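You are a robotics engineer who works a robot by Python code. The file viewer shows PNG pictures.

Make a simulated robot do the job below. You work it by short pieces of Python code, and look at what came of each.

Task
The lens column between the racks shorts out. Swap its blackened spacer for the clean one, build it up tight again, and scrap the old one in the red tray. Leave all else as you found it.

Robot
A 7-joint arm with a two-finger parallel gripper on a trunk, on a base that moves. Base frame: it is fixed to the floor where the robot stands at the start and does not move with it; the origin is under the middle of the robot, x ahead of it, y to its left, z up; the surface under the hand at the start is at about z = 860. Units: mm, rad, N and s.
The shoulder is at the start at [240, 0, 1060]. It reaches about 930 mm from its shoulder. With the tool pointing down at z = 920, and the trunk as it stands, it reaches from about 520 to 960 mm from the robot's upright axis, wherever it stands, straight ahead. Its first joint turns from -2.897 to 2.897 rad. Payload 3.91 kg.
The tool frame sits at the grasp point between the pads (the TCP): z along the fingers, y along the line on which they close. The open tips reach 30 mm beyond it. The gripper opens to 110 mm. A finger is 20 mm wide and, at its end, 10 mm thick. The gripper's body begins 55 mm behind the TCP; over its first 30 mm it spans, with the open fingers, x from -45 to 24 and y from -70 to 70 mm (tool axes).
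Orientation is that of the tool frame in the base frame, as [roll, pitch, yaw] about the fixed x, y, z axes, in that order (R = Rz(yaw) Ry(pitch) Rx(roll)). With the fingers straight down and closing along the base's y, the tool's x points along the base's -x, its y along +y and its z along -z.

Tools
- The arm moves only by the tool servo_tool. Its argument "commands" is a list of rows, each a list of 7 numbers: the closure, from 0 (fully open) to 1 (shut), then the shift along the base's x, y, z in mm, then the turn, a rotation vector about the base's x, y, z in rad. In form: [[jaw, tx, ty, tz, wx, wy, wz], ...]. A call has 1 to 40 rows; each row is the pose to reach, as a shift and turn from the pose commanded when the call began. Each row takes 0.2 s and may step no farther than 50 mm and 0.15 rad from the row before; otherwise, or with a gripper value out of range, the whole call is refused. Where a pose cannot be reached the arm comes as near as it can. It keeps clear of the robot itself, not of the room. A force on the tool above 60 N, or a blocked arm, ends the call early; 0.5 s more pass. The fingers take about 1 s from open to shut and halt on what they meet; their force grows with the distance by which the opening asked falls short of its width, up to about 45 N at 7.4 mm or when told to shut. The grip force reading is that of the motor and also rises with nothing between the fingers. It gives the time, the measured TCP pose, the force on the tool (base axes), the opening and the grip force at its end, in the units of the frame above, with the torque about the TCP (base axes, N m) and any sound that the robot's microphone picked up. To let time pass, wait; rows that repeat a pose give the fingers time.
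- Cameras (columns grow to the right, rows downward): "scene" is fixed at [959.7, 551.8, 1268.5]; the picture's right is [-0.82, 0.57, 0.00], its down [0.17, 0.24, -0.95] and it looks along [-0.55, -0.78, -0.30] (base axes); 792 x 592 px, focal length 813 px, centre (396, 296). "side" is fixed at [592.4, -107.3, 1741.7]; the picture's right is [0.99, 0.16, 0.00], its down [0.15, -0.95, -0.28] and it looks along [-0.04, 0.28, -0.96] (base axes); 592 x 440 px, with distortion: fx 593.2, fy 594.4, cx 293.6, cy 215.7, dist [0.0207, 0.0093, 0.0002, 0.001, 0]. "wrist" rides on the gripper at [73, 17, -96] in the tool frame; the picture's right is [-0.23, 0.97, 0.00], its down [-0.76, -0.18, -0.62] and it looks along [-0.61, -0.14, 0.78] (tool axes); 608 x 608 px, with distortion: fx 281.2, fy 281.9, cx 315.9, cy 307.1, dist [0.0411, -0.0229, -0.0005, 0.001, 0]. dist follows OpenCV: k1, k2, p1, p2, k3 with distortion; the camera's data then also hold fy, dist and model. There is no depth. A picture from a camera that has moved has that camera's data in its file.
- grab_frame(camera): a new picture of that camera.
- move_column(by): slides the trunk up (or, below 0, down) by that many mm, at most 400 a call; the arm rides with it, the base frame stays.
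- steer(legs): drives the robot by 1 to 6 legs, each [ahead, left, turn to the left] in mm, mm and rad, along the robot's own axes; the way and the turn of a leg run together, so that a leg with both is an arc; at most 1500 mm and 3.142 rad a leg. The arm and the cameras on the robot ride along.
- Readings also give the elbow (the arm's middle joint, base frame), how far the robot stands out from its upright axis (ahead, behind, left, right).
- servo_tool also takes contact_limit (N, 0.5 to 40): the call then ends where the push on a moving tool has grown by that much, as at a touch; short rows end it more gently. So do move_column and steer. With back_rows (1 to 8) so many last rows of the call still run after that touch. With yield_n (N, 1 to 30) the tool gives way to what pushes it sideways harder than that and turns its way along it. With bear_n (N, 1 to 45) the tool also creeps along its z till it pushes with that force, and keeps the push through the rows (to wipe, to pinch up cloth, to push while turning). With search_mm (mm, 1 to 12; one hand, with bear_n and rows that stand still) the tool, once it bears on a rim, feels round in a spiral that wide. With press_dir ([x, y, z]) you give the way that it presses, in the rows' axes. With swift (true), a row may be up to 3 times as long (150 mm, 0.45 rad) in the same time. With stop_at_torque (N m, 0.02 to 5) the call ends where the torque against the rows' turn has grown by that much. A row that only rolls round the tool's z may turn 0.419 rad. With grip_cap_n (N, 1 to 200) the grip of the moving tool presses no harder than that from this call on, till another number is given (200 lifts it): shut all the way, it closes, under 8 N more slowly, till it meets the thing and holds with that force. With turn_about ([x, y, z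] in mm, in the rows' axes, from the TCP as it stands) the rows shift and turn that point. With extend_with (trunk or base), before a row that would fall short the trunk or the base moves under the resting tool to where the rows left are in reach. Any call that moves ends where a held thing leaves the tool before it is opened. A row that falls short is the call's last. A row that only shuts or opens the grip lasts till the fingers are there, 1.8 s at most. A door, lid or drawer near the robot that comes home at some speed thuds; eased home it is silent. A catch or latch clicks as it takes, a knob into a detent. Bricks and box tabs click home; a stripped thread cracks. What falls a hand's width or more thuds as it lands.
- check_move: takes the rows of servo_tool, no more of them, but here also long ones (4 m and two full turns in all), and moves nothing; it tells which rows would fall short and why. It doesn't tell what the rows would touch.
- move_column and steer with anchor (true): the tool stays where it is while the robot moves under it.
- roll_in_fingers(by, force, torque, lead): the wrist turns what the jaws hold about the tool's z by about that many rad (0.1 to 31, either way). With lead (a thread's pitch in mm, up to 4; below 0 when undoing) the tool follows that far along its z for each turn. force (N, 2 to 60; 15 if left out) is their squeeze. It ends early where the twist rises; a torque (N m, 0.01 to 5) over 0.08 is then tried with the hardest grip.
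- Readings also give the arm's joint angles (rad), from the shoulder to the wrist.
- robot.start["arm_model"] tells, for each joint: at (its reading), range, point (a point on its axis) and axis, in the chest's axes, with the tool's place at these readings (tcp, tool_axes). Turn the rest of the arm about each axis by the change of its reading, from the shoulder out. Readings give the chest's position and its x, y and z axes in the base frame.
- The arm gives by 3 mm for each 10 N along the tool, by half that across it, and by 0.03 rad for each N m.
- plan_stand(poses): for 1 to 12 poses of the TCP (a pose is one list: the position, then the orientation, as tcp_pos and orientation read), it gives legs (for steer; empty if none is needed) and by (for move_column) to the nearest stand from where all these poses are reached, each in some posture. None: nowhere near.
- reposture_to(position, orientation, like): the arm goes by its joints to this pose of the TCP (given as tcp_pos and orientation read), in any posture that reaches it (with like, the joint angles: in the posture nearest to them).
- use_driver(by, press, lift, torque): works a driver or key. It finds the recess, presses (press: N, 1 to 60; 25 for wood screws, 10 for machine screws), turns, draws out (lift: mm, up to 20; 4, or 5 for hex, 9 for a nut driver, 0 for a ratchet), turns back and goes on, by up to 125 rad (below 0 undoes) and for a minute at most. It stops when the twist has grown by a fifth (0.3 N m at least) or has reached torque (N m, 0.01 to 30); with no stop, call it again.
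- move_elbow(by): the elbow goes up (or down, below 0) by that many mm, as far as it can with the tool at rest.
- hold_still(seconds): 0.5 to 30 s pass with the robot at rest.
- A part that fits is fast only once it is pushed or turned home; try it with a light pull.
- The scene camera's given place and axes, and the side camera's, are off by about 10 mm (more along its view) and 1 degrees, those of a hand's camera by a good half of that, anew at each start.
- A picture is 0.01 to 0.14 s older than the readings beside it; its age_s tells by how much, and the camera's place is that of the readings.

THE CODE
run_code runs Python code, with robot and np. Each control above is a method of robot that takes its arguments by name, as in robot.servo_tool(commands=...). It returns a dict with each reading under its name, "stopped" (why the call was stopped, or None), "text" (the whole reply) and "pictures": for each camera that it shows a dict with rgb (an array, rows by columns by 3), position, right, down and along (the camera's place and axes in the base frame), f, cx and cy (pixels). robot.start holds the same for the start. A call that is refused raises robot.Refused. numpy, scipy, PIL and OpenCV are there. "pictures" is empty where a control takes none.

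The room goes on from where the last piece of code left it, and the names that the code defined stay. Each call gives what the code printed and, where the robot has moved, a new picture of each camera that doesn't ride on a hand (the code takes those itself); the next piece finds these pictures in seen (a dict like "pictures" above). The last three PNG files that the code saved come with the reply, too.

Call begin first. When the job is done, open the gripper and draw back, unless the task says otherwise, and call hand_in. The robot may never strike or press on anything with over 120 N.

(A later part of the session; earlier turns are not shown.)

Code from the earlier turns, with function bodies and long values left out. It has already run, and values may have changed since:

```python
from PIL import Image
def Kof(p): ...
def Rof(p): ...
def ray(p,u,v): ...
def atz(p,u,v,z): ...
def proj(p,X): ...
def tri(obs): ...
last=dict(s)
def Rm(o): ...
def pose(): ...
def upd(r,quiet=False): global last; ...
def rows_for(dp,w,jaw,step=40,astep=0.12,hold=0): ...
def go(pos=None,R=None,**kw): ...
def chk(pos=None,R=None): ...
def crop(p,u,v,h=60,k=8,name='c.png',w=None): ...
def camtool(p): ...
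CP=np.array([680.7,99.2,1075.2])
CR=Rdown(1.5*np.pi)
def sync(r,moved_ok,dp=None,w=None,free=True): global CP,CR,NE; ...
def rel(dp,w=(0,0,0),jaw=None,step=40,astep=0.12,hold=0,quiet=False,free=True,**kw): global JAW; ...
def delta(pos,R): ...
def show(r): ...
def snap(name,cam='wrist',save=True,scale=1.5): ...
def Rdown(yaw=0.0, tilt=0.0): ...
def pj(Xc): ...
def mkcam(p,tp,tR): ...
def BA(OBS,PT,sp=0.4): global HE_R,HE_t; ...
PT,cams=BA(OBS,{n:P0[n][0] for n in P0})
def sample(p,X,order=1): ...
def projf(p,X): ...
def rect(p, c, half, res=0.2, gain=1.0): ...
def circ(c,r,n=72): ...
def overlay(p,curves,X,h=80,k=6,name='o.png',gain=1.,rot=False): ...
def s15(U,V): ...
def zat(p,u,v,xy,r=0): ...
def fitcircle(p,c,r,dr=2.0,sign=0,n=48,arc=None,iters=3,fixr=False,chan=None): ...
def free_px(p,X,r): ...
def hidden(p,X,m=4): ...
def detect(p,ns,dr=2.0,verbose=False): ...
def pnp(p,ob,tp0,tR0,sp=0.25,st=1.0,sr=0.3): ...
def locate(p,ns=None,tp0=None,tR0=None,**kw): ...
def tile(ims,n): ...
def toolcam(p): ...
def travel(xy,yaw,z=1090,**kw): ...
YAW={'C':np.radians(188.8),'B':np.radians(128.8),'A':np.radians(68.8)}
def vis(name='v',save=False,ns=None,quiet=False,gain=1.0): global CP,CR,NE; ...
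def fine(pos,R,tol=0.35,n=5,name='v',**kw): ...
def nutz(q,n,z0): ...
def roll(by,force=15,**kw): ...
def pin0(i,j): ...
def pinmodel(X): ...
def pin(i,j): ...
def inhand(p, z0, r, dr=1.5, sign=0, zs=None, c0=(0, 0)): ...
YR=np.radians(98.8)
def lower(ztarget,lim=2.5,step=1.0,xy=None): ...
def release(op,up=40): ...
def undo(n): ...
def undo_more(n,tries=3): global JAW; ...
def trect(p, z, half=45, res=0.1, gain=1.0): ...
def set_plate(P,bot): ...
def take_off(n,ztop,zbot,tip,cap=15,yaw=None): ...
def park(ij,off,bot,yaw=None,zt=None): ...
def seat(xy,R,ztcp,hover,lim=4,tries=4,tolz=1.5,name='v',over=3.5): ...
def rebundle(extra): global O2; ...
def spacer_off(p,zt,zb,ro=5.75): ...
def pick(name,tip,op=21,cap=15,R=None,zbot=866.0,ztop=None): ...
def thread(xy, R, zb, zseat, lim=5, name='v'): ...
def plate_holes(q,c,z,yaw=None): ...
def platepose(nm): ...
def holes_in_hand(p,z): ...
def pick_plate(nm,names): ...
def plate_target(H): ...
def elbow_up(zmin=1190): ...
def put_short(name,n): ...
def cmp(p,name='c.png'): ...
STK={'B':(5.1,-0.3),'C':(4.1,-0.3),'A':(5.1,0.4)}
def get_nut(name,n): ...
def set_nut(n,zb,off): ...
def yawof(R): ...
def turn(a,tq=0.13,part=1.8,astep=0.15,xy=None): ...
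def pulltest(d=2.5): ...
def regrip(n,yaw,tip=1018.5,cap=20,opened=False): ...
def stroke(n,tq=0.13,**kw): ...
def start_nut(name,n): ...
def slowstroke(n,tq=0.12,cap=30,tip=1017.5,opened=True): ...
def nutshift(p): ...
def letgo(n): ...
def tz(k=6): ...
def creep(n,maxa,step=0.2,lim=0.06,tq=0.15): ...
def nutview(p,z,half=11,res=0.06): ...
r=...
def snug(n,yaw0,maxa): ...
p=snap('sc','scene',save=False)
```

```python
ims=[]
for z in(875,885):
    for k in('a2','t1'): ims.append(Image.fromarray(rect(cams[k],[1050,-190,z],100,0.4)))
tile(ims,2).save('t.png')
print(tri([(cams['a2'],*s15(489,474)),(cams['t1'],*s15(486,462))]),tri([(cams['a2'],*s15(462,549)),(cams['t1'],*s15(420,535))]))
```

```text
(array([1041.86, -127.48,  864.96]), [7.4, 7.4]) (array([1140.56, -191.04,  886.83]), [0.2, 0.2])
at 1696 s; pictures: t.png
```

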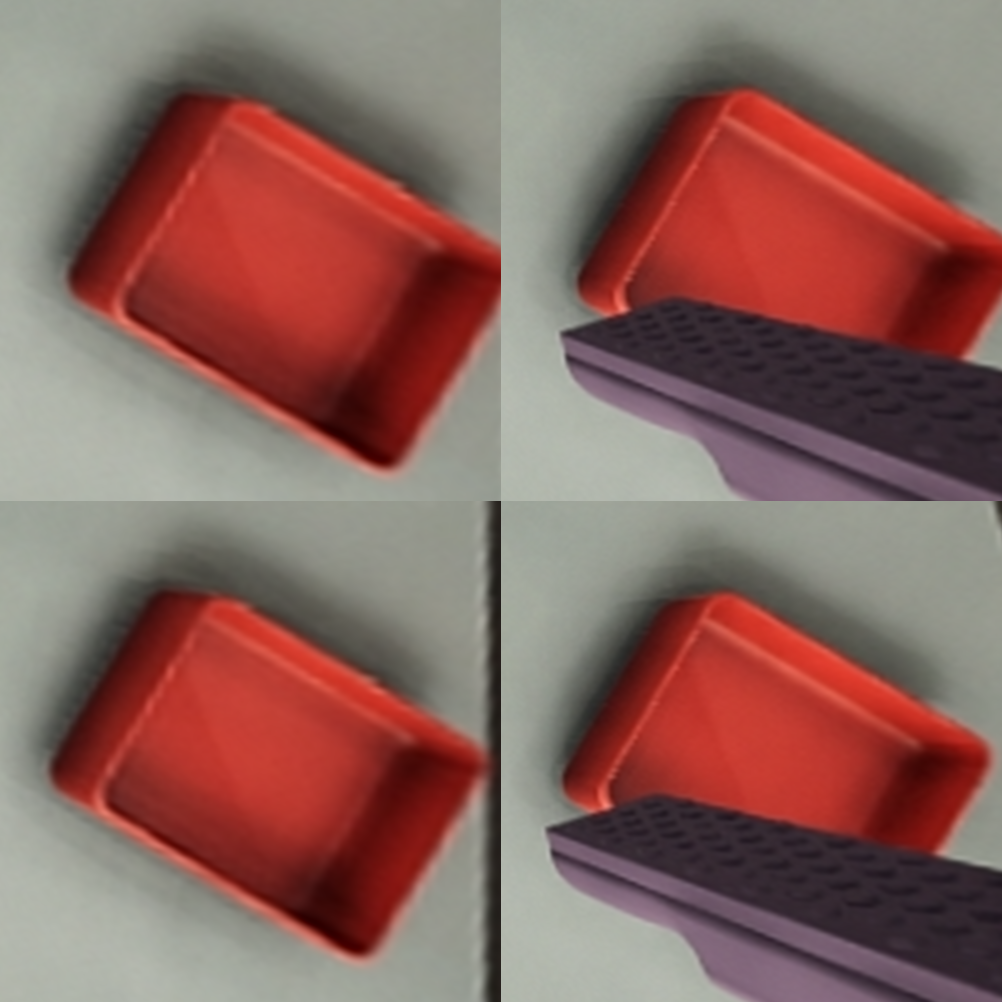

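```python
go([740,-60,1120],Rdown(YR),quiet=True)
zt,zb=pick('HK',879,zbot=865.8)
p=snap('v');print(zt,zb,last['opening'])
go([CP[0],CP[1],1120],None,quiet=True)
go([760,-80,1120],Rdown(np.pi-0.3),quiet=True);print(last['joint angles'],last['elbow'])
RT=Rdown(np.pi-0.3,-0.65);print(RT[:,2])
tipT=np.array([1052,-195,866.]);PTc=tipT-RT[:,2]*zb;print(PTc)
chk(PTc+[0,0,70],RT);chk(PTc,RT)
```

```text
fine it 1 n 3 rms 0.23 err [ 0.75 -0.52 -0.08] mrad [ 3.76  5.83 -2.65] j7 1.285
fine it 3 n 3 rms 0.26 err [0.33 0.14 0.41] mrad [1.92 2.24 4.04] j7 1.271
cmd [693.83 333.8  909.2 ] pos [693.3, 333.7, 910.5] ori [3.14, 0.004, -1.405] F [-0.2, 0.5, 0.0] T [0.0, -0.01, 0.02] open 10.9 gf 13.1 stop None t 1709.4
vis n=2 rms 0.07 tp [693.47 333.65 910.42] d [-0.37 -0.15  1.22] dR(mrad) [2.84 1.82 6.98]
cmd [693.83 333.8  953.2 ] pos [694.6, 331.6, 952.8] ori [3.14, 0.004, -1.405] F [-0.6, 0.5, 0.0] T [0.03, 0.02, -0.03] open 10.9 gf 13.2 stop None t 1713.0
18.668325352968168 44.62369963377489 10.9
[-0.661, 2.07, 1.408, 1.431, 1.086, 1.782, -0.574] [511.9, 163.8, 1234.8]
[ 0.58 -0.18 -0.8 ]
[1026.2  -187.02  901.52]
every row is in reach
every row is in reach
at 1717 s; pictures: scene, side, v.png
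```

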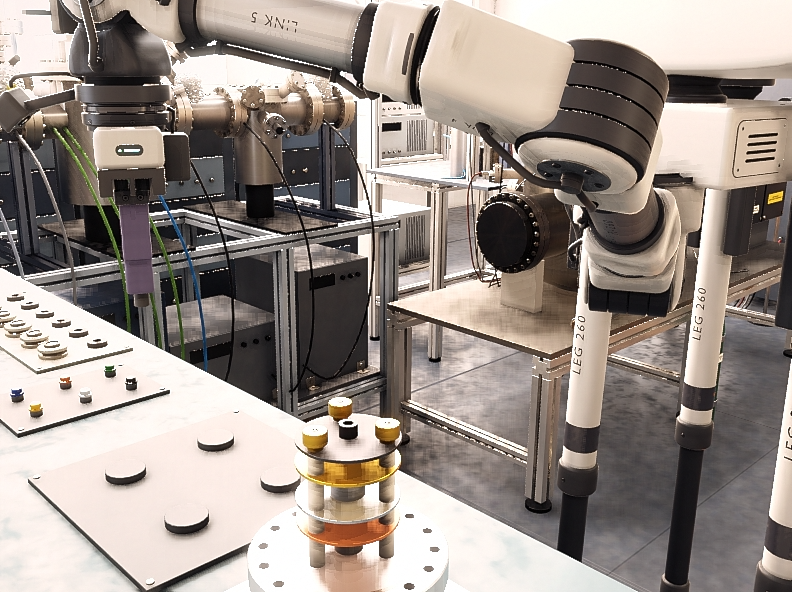

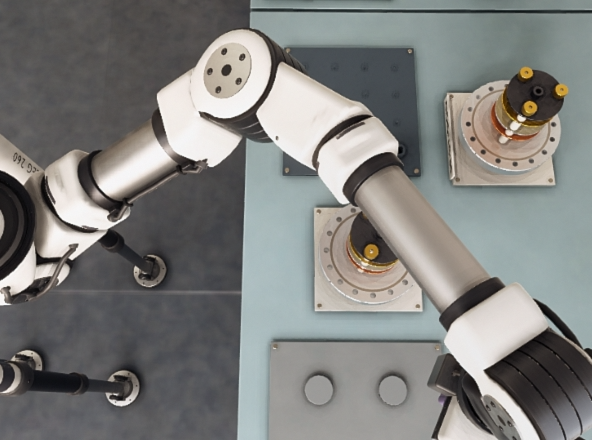

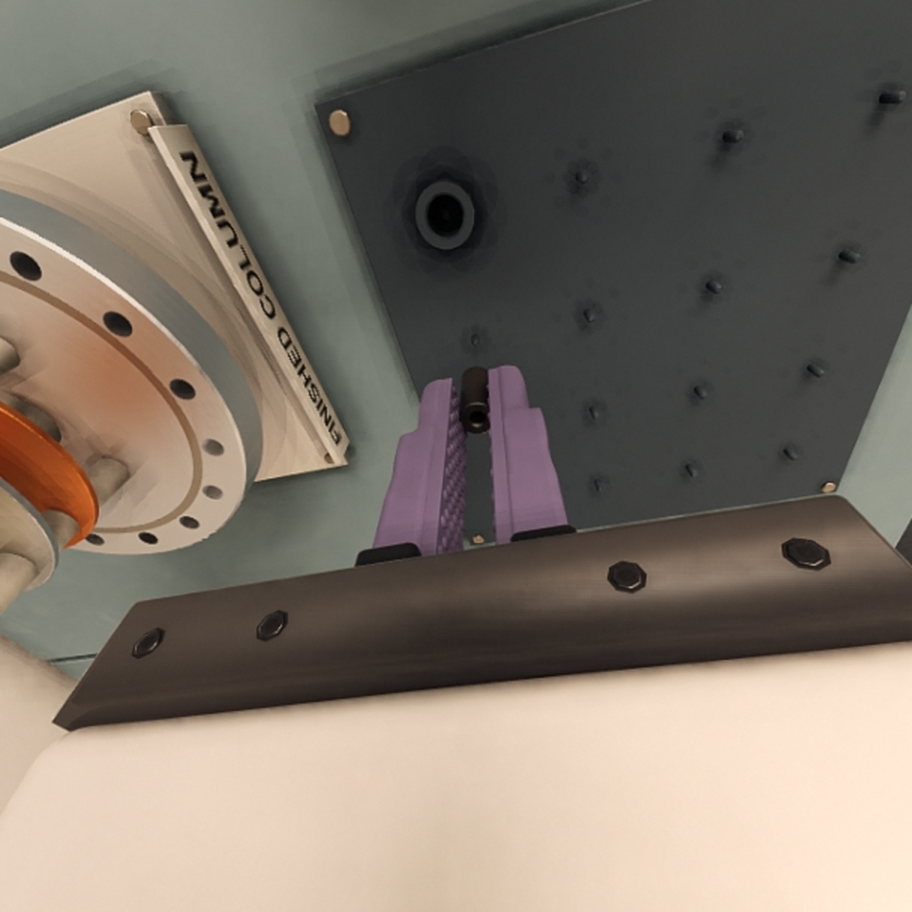

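```python
r=go([900,-150,1080],Rdown(np.pi-0.3,-0.4),step=25);print(r['joint angles'],r['elbow'])
r=go(PTc+[-10,0,90],RT,step=20);print(r['joint angles'],r['elbow'])
p=snap('v')
```

```text
cmd [ 900. -150. 1080.] pos [901.8, -150.9, 1077.9] ori [3.14, -0.397, -0.295] F [-0.5, -0.1, 0.6] T [0.01, -0.05, -0.01] open 10.9 gf 13.3 stop None t 1718.9
[-0.419, 1.92, 1.48, 1.194, 1.471, 1.433, -0.52] [564.1, 105.0, 1186.3]
cmd [1016.2  -187.02  991.52] pos [1014.3, -187.9, 990.9] ori [3.139, -0.642, -0.296] F [-0.3, -0.7, -0.8] T [-0.04, -0.01, -0.01] open 10.9 gf 13.3 stop None t 1721.0
[-0.218, 1.737, 1.588, 0.88, 1.679, 1.066, -0.424] [594.1, 42.5, 1117.9]
at 1721 s; pictures: scene, side, v.png
```

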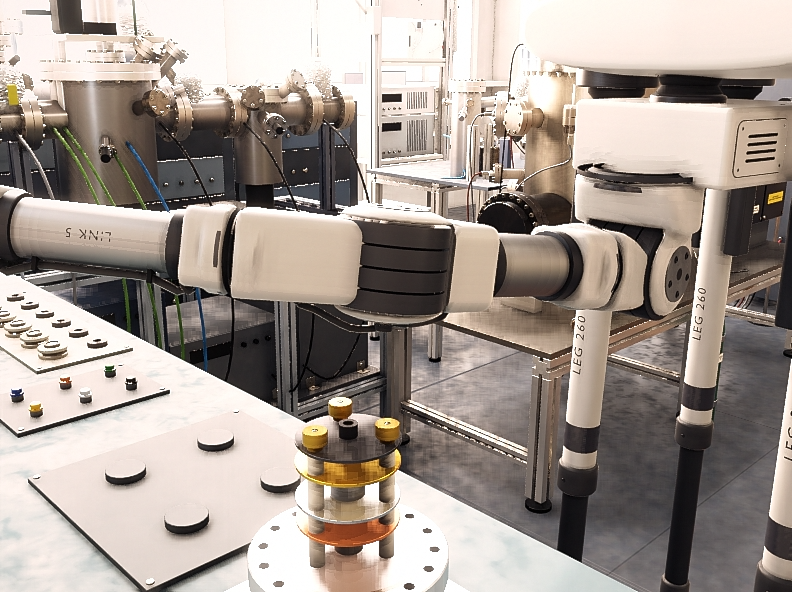

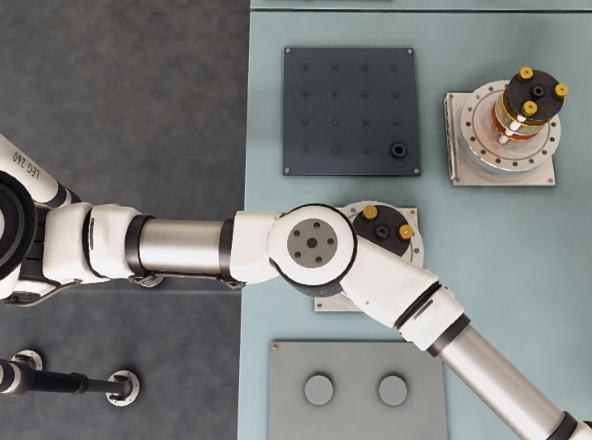

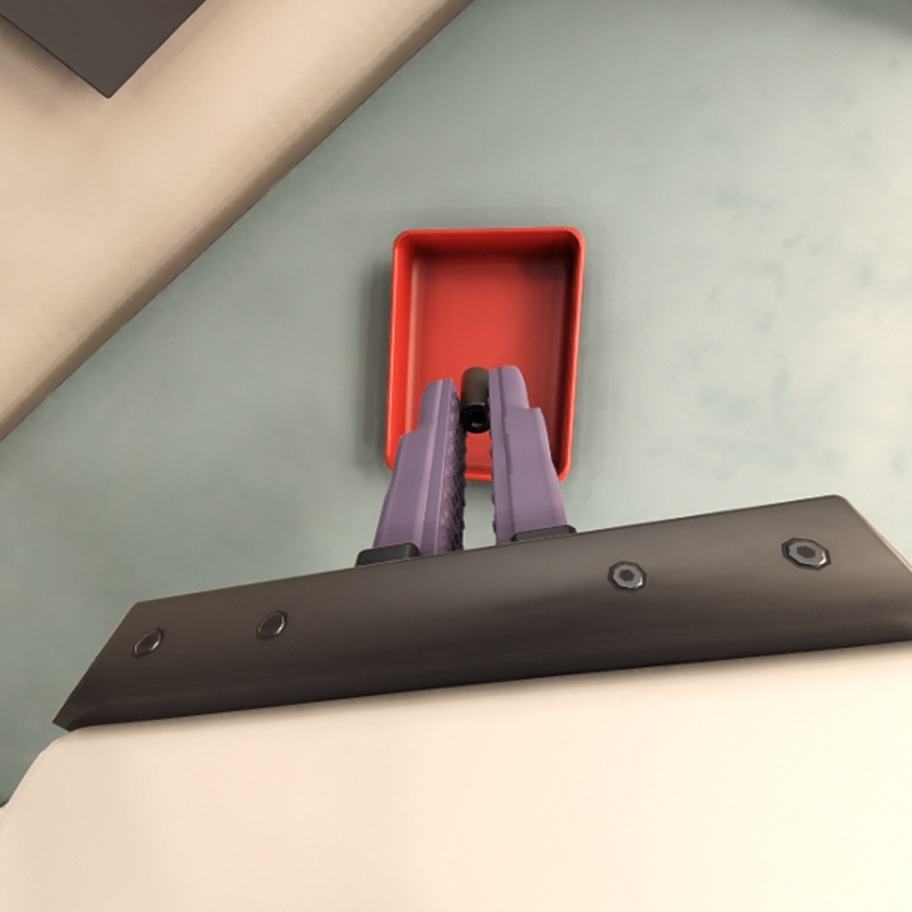

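```python
r=upd(robot.move_elbow(by=90),True);print(r['text'])
```

```text
clock: 1722.6
tcp_pos: [1014.6, -188.1, 991.1]
orientation: [3.139, -0.645, -0.296]
contact_force: [0.8, 0.3, -0.2]
ft_torque: [0.0, 0.04, -0.01]
opening: 10.9
gripper_force: 13.2
joint angles: [-0.084, 2.039, 2.351, 0.881, 0.89, 0.749, -0.311]
elbow: [572.5, 2.6, 1198.8]
trunk travel left (down, up): [-573.0, 109.0]
robot x, y, heading: [1.1, -0.9, -0.001]
stands out: [1044.0, 340.0, 340.0, 340.0]
chest position: [140.5, -0.7, 1057.8]
chest axes: [[1.0, 0.0001, -0.0001], [-0.0001, 1.0, -0.0001], [0.0001, 0.0001, 1.0]]
at 1723 s; pictures: scene, side
```

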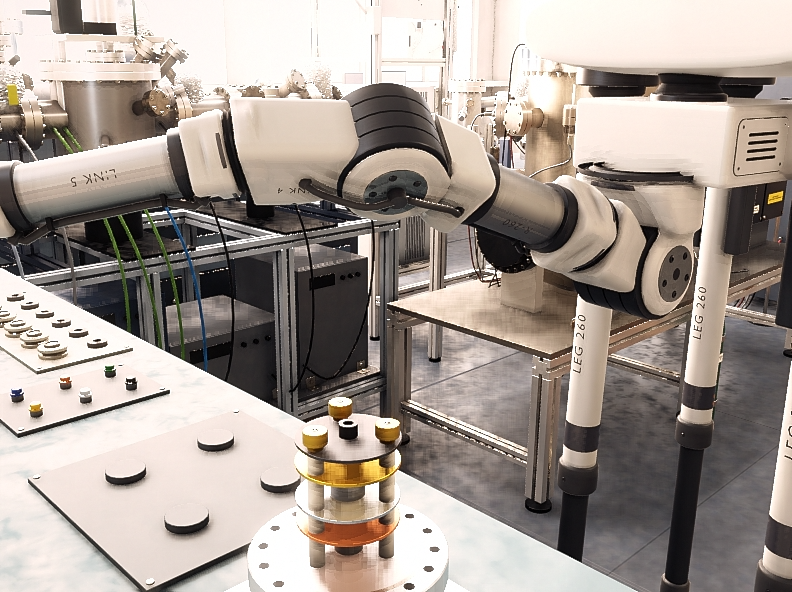

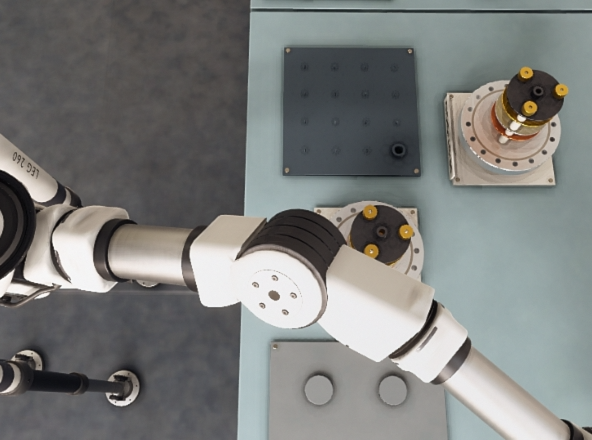

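```python
r=go(PTc+[0,0,50],RT,step=10);print(r['elbow'])
assert r['elbow'][2]>1140
r=go(PTc+[0,0,15],RT,step=5,contact_limit=4);print(r['elbow'])
assert r['elbow'][2]>1125 and r['stopped'] is None
r=go(PTc+[0,0,-5],RT,step=1,contact_limit=2.5,free=False);print(r['elbow'])
p=snap('v');print('tip',np.array(last['tcp_pos'])+RT[:,2]*zb)
```

```text
cmd [1026.2  -187.02  951.52] pos [1025.6, -188.2, 950.6] ori [3.138, -0.641, -0.294] F [0.7, 0.1, -0.3] T [0.03, -0.02, 0.0] open 10.9 gf 12.9 stop None t 1724.0
[587.4, 7.4, 1164.1]
cmd [1026.2  -187.02  916.52] pos [1026.0, -188.4, 916.5] ori [3.138, -0.641, -0.296] F [-0.4, -0.4, 0.3] T [0.0, 0.01, -0.01] open 10.9 gf 12.9 stop None t 1725.9
[592.0, 19.1, 1140.6]
cmd [1026.2 -187.5  901. ] pos [1026.2, -187.5, 901.0] ori [3.139, -0.647, -0.296] F [0.0, 0.2, 0.0] T [0.02, 0.0, -0.02] open 10.9 gf 12.8 stop stopped in row 17: the force on the tool changed by as much as was asked; the commanded pose now lies on the row's line, as far along as the tool got t 1729.9
[592.9, 19.2, 1134.0]
tip [1052.   -195.48  865.48]
at 1730 s; pictures: scene, side, v.png
```

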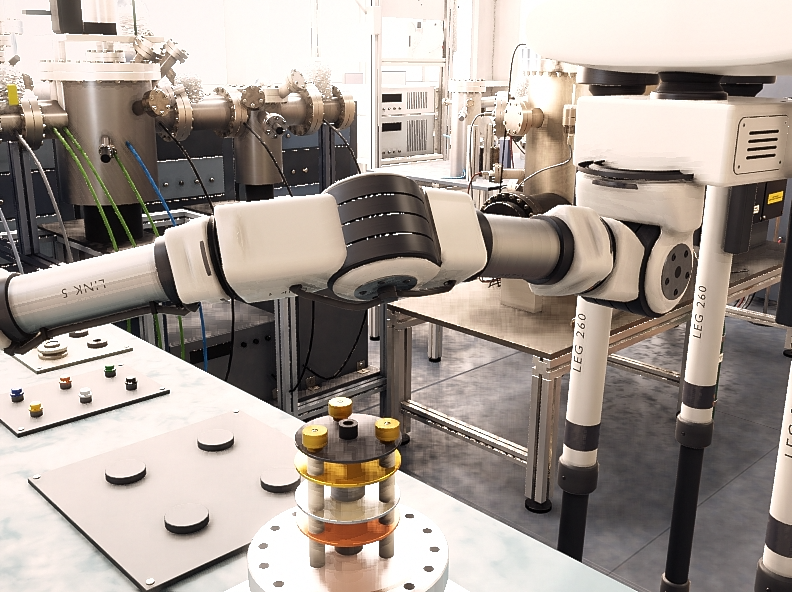

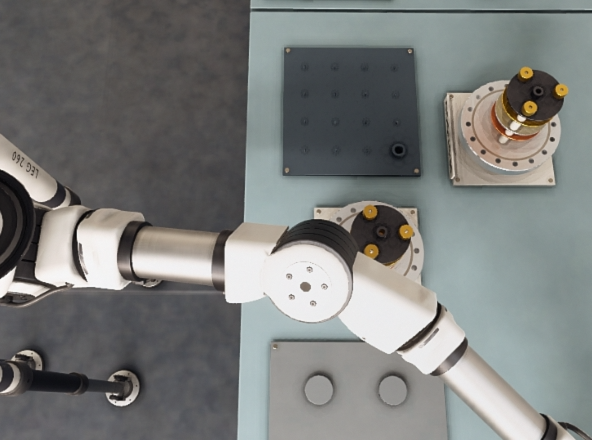

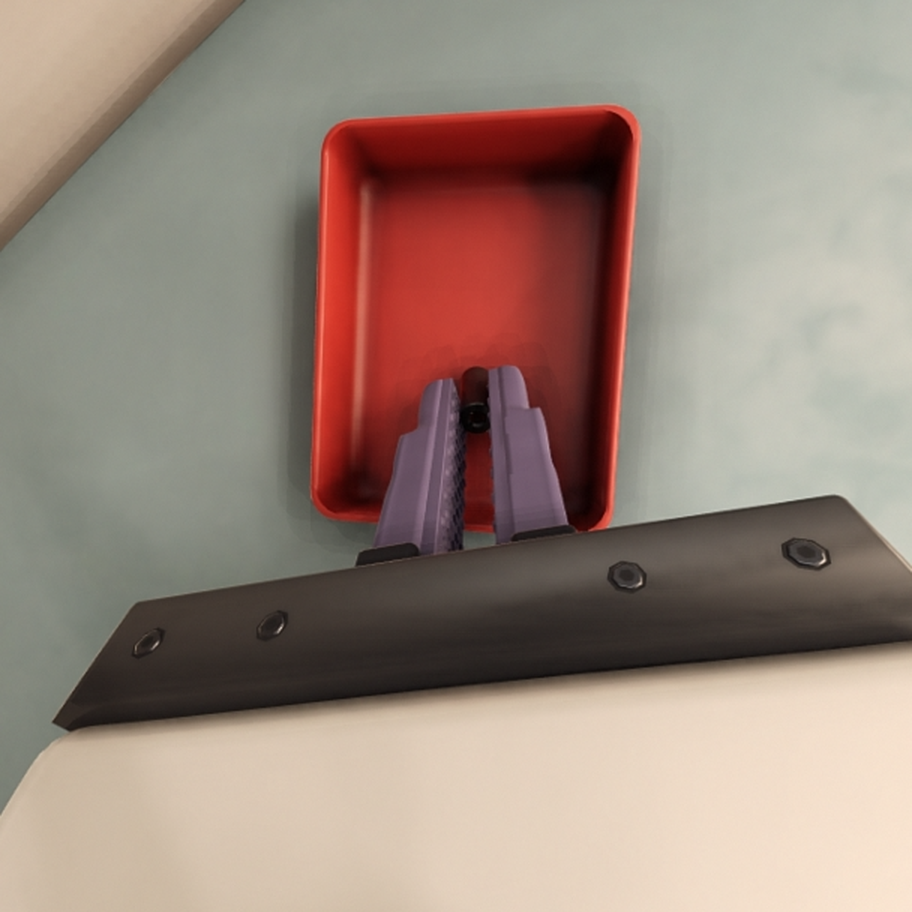

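```python
rel([0,0,0],jaw=1-26/110,hold=5,free=False)
r=rel([-8,2,70],step=6);print(r['elbow'])
r=rel([0,0,20],jaw=0.2,hold=4);upd(robot.hold_still(seconds=2),True)
p=snap('v')
```

```text
cmd [1026.2 -187.5  901. ] pos [1026.2, -187.6, 901.1] ori [3.137, -0.645, -0.294] F [-0.2, 0.3, 0.4] T [0.02, -0.02, 0.01] open 25.7 gf 0.0 stop None t 1731.7
cmd [1017.35 -185.4   972.45] pos [1016.5, -185.3, 973.9] ori [3.138, -0.647, -0.293] F [0.6, -0.4, -0.7] T [0.0, 0.01, 0.0] open 25.7 gf 0.1 stop None t 1734.4
[582.7, 28.5, 1172.7]
cmd [1017.47 -185.57  992.53] pos [1017.7, -185.9, 992.7] ori [3.14, -0.646, -0.297] F [-0.2, 1.0, 0.2] T [0.0, 0.01, -0.03] open 88.0 gf 0.0 stop None t 1735.5
at 1738 s; pictures: scene, side, v.png
```

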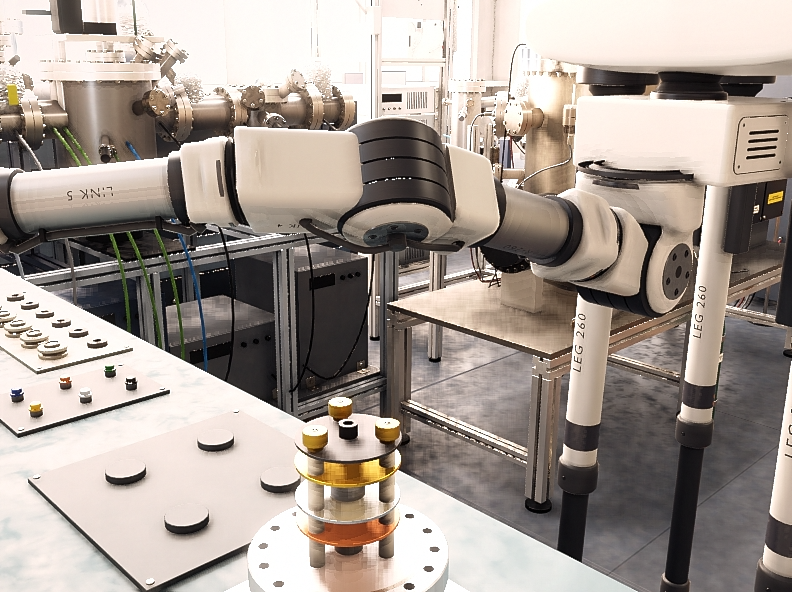

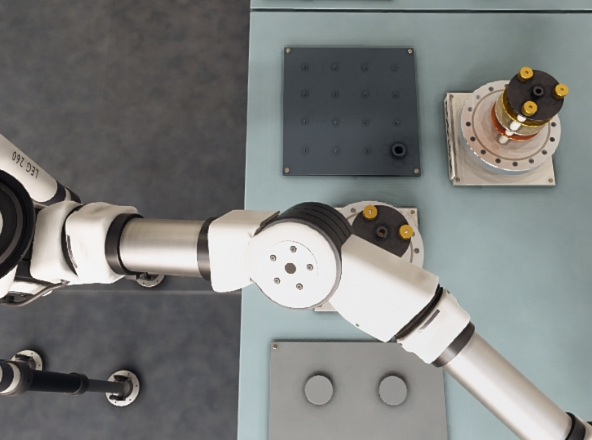

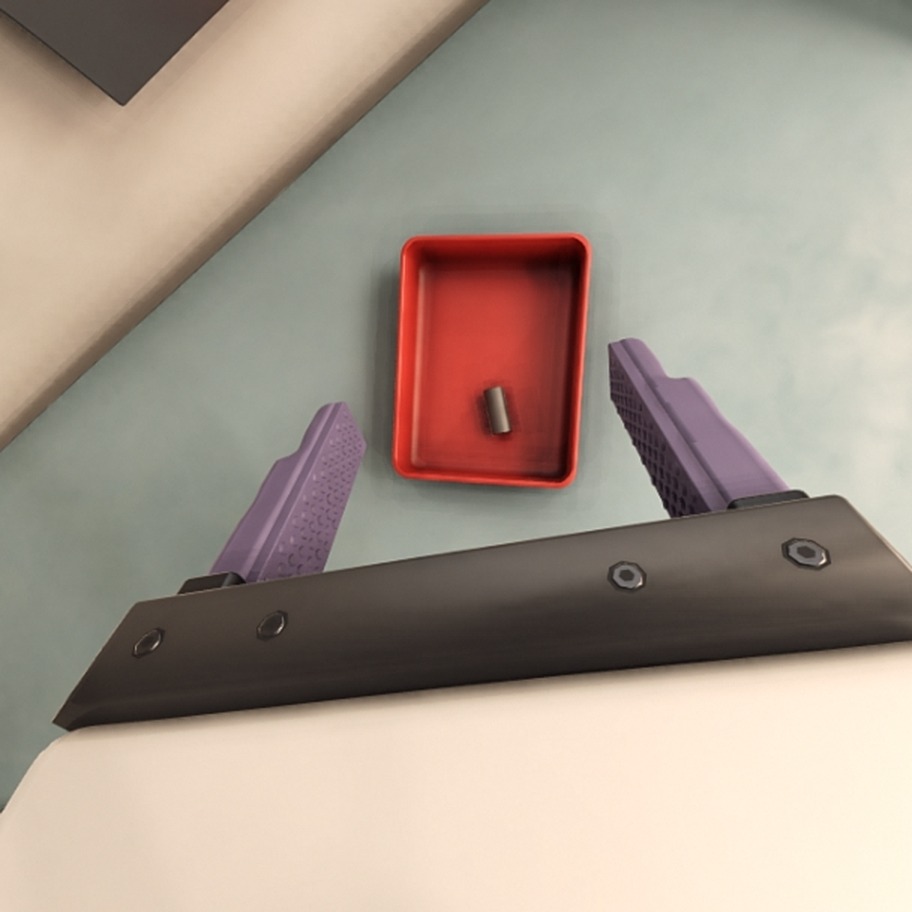

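```python
r=go([900,-160,1110],Rdown(np.pi-0.3,-0.35),step=25,jaw=0);print(r['elbow'])
r=go([720,-130,1160],Rdown(np.pi/2),step=30);print(r['elbow'])
r=go([600,-134,1160],Rdown(0.5),step=30);print(r['elbow'])
upd(robot.hold_still(seconds=3),True)
p=snap('sc','scene',save=False);cmp(p);nutshift(p);snap('v')
```

```text
cmd [ 899.35 -159.62 1109.62] pos [897.4, -158.5, 1108.5] ori [-3.14, -0.351, -0.294] F [-0.3, 0.1, -0.2] T [0.01, 0.04, 0.01] open 109.8 gf 0.1 stop None t 1739.5
[554.6, 79.2, 1213.1]
cmd [ 719.78 -130.02 1159.96] pos [718.9, -130.1, 1159.8] ori [-3.139, 0.003, -1.571] F [-0.5, 0.5, 0.7] T [0.0, 0.01, 0.02] open 109.8 gf 0.2 stop None t 1742.1
[531.9, 143.0, 1221.5]
cmd [ 599.85 -134.03 1159.82] pos [599.1, -134.2, 1158.9] ori [-3.14, -0.002, -2.642] F [0.1, 0.7, 0.4] T [-0.02, 0.02, -0.02] open 109.8 gf 0.1 stop None t 1744.3
[513.7, 182.4, 1211.6]
black shift px 0.05 corr 0.99
gold shift px -0.10 corr 0.95
silver shift px -0.05 corr 0.99
copper shift px -0.15 corr 0.92
nut height over start (mm): {'C': (np.float64(-0.19), np.float64(1.0)), 'A': (np.float64(-0.08), np.float64(0.99)), 'B': (np.float64(-0.12), np.float64(0.99))}
at 1747 s; pictures: scene, side, c.png, v.png
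```

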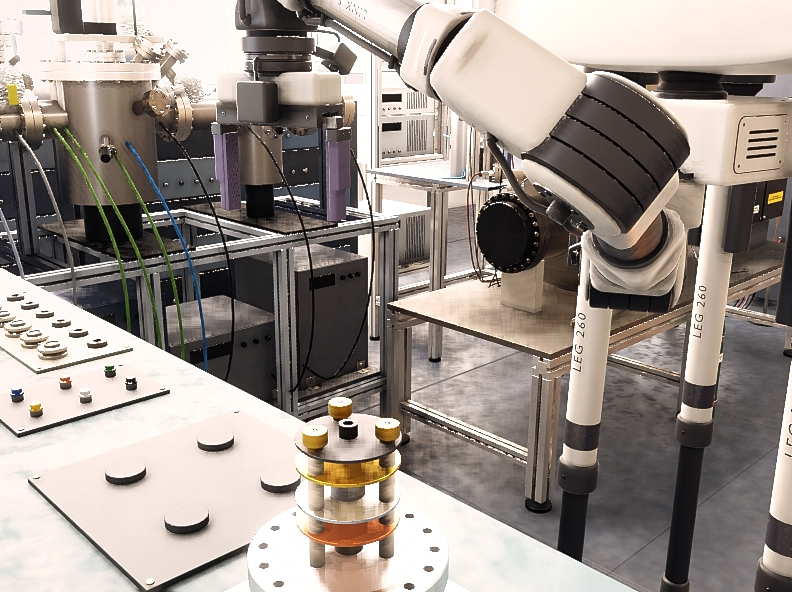

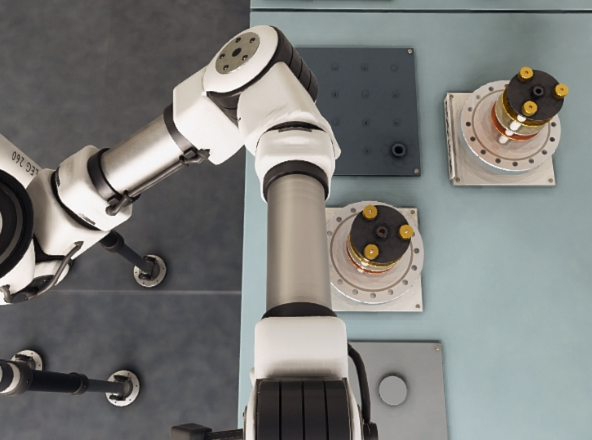

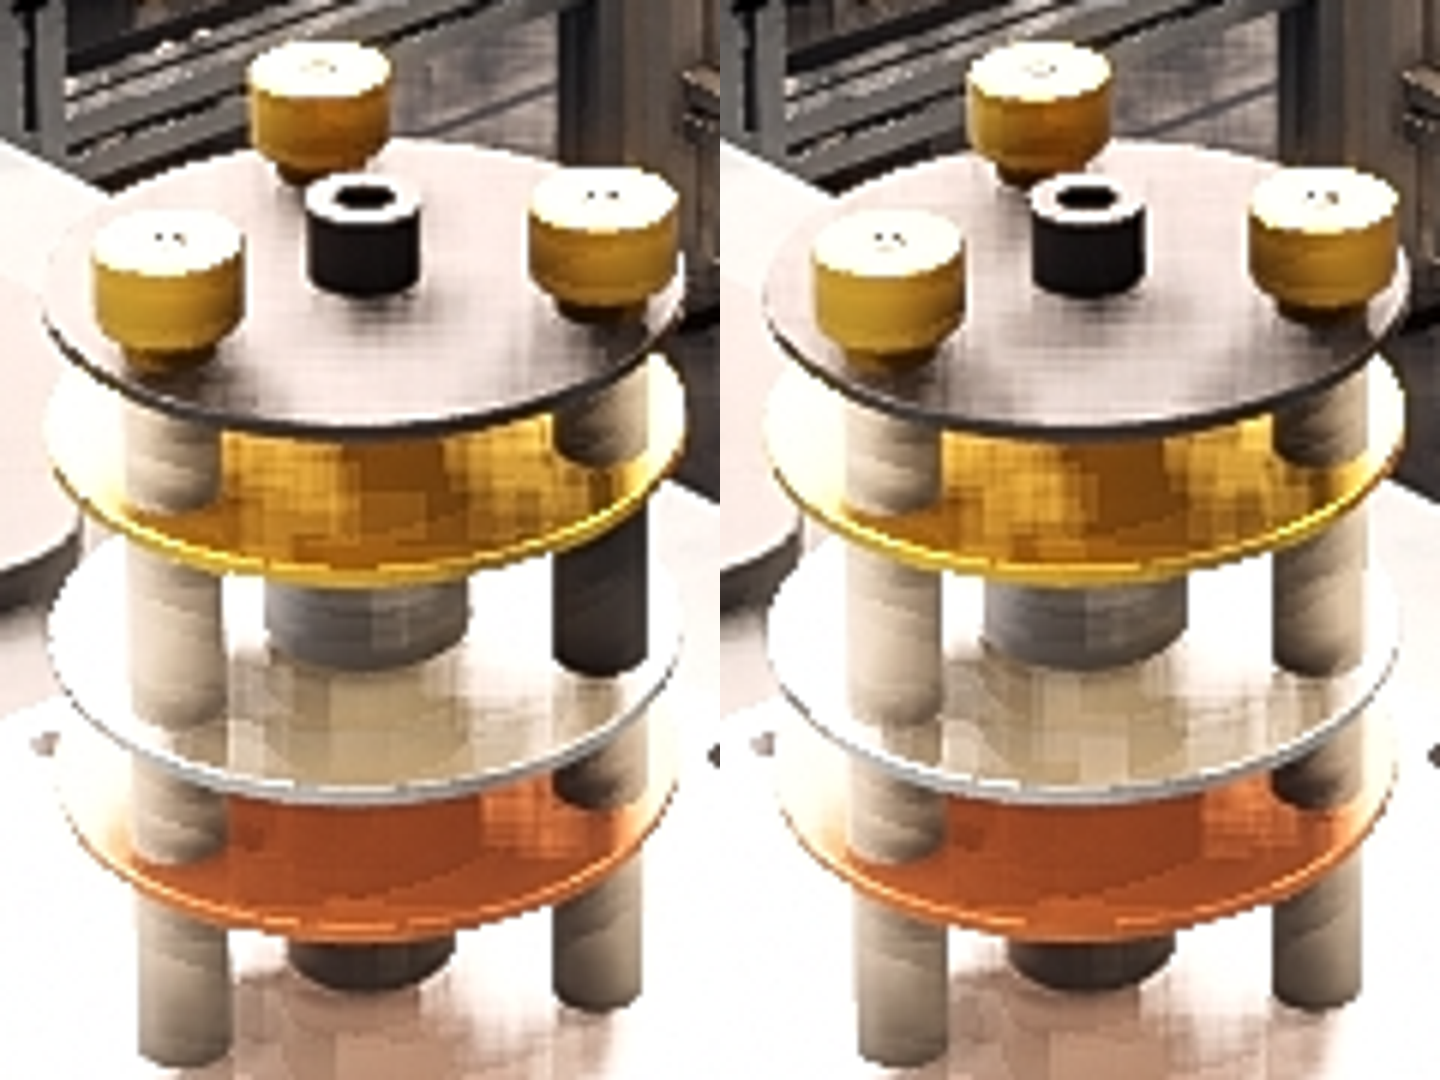

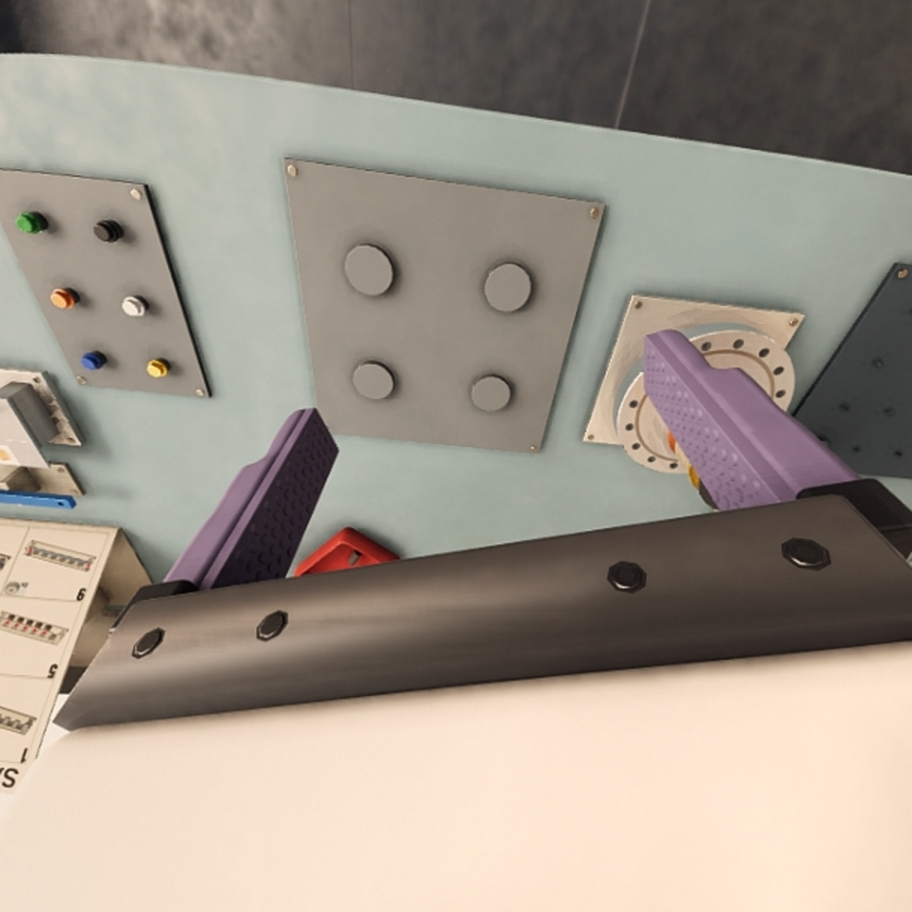

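Request:
hand_in()

```text
Handed in.
```

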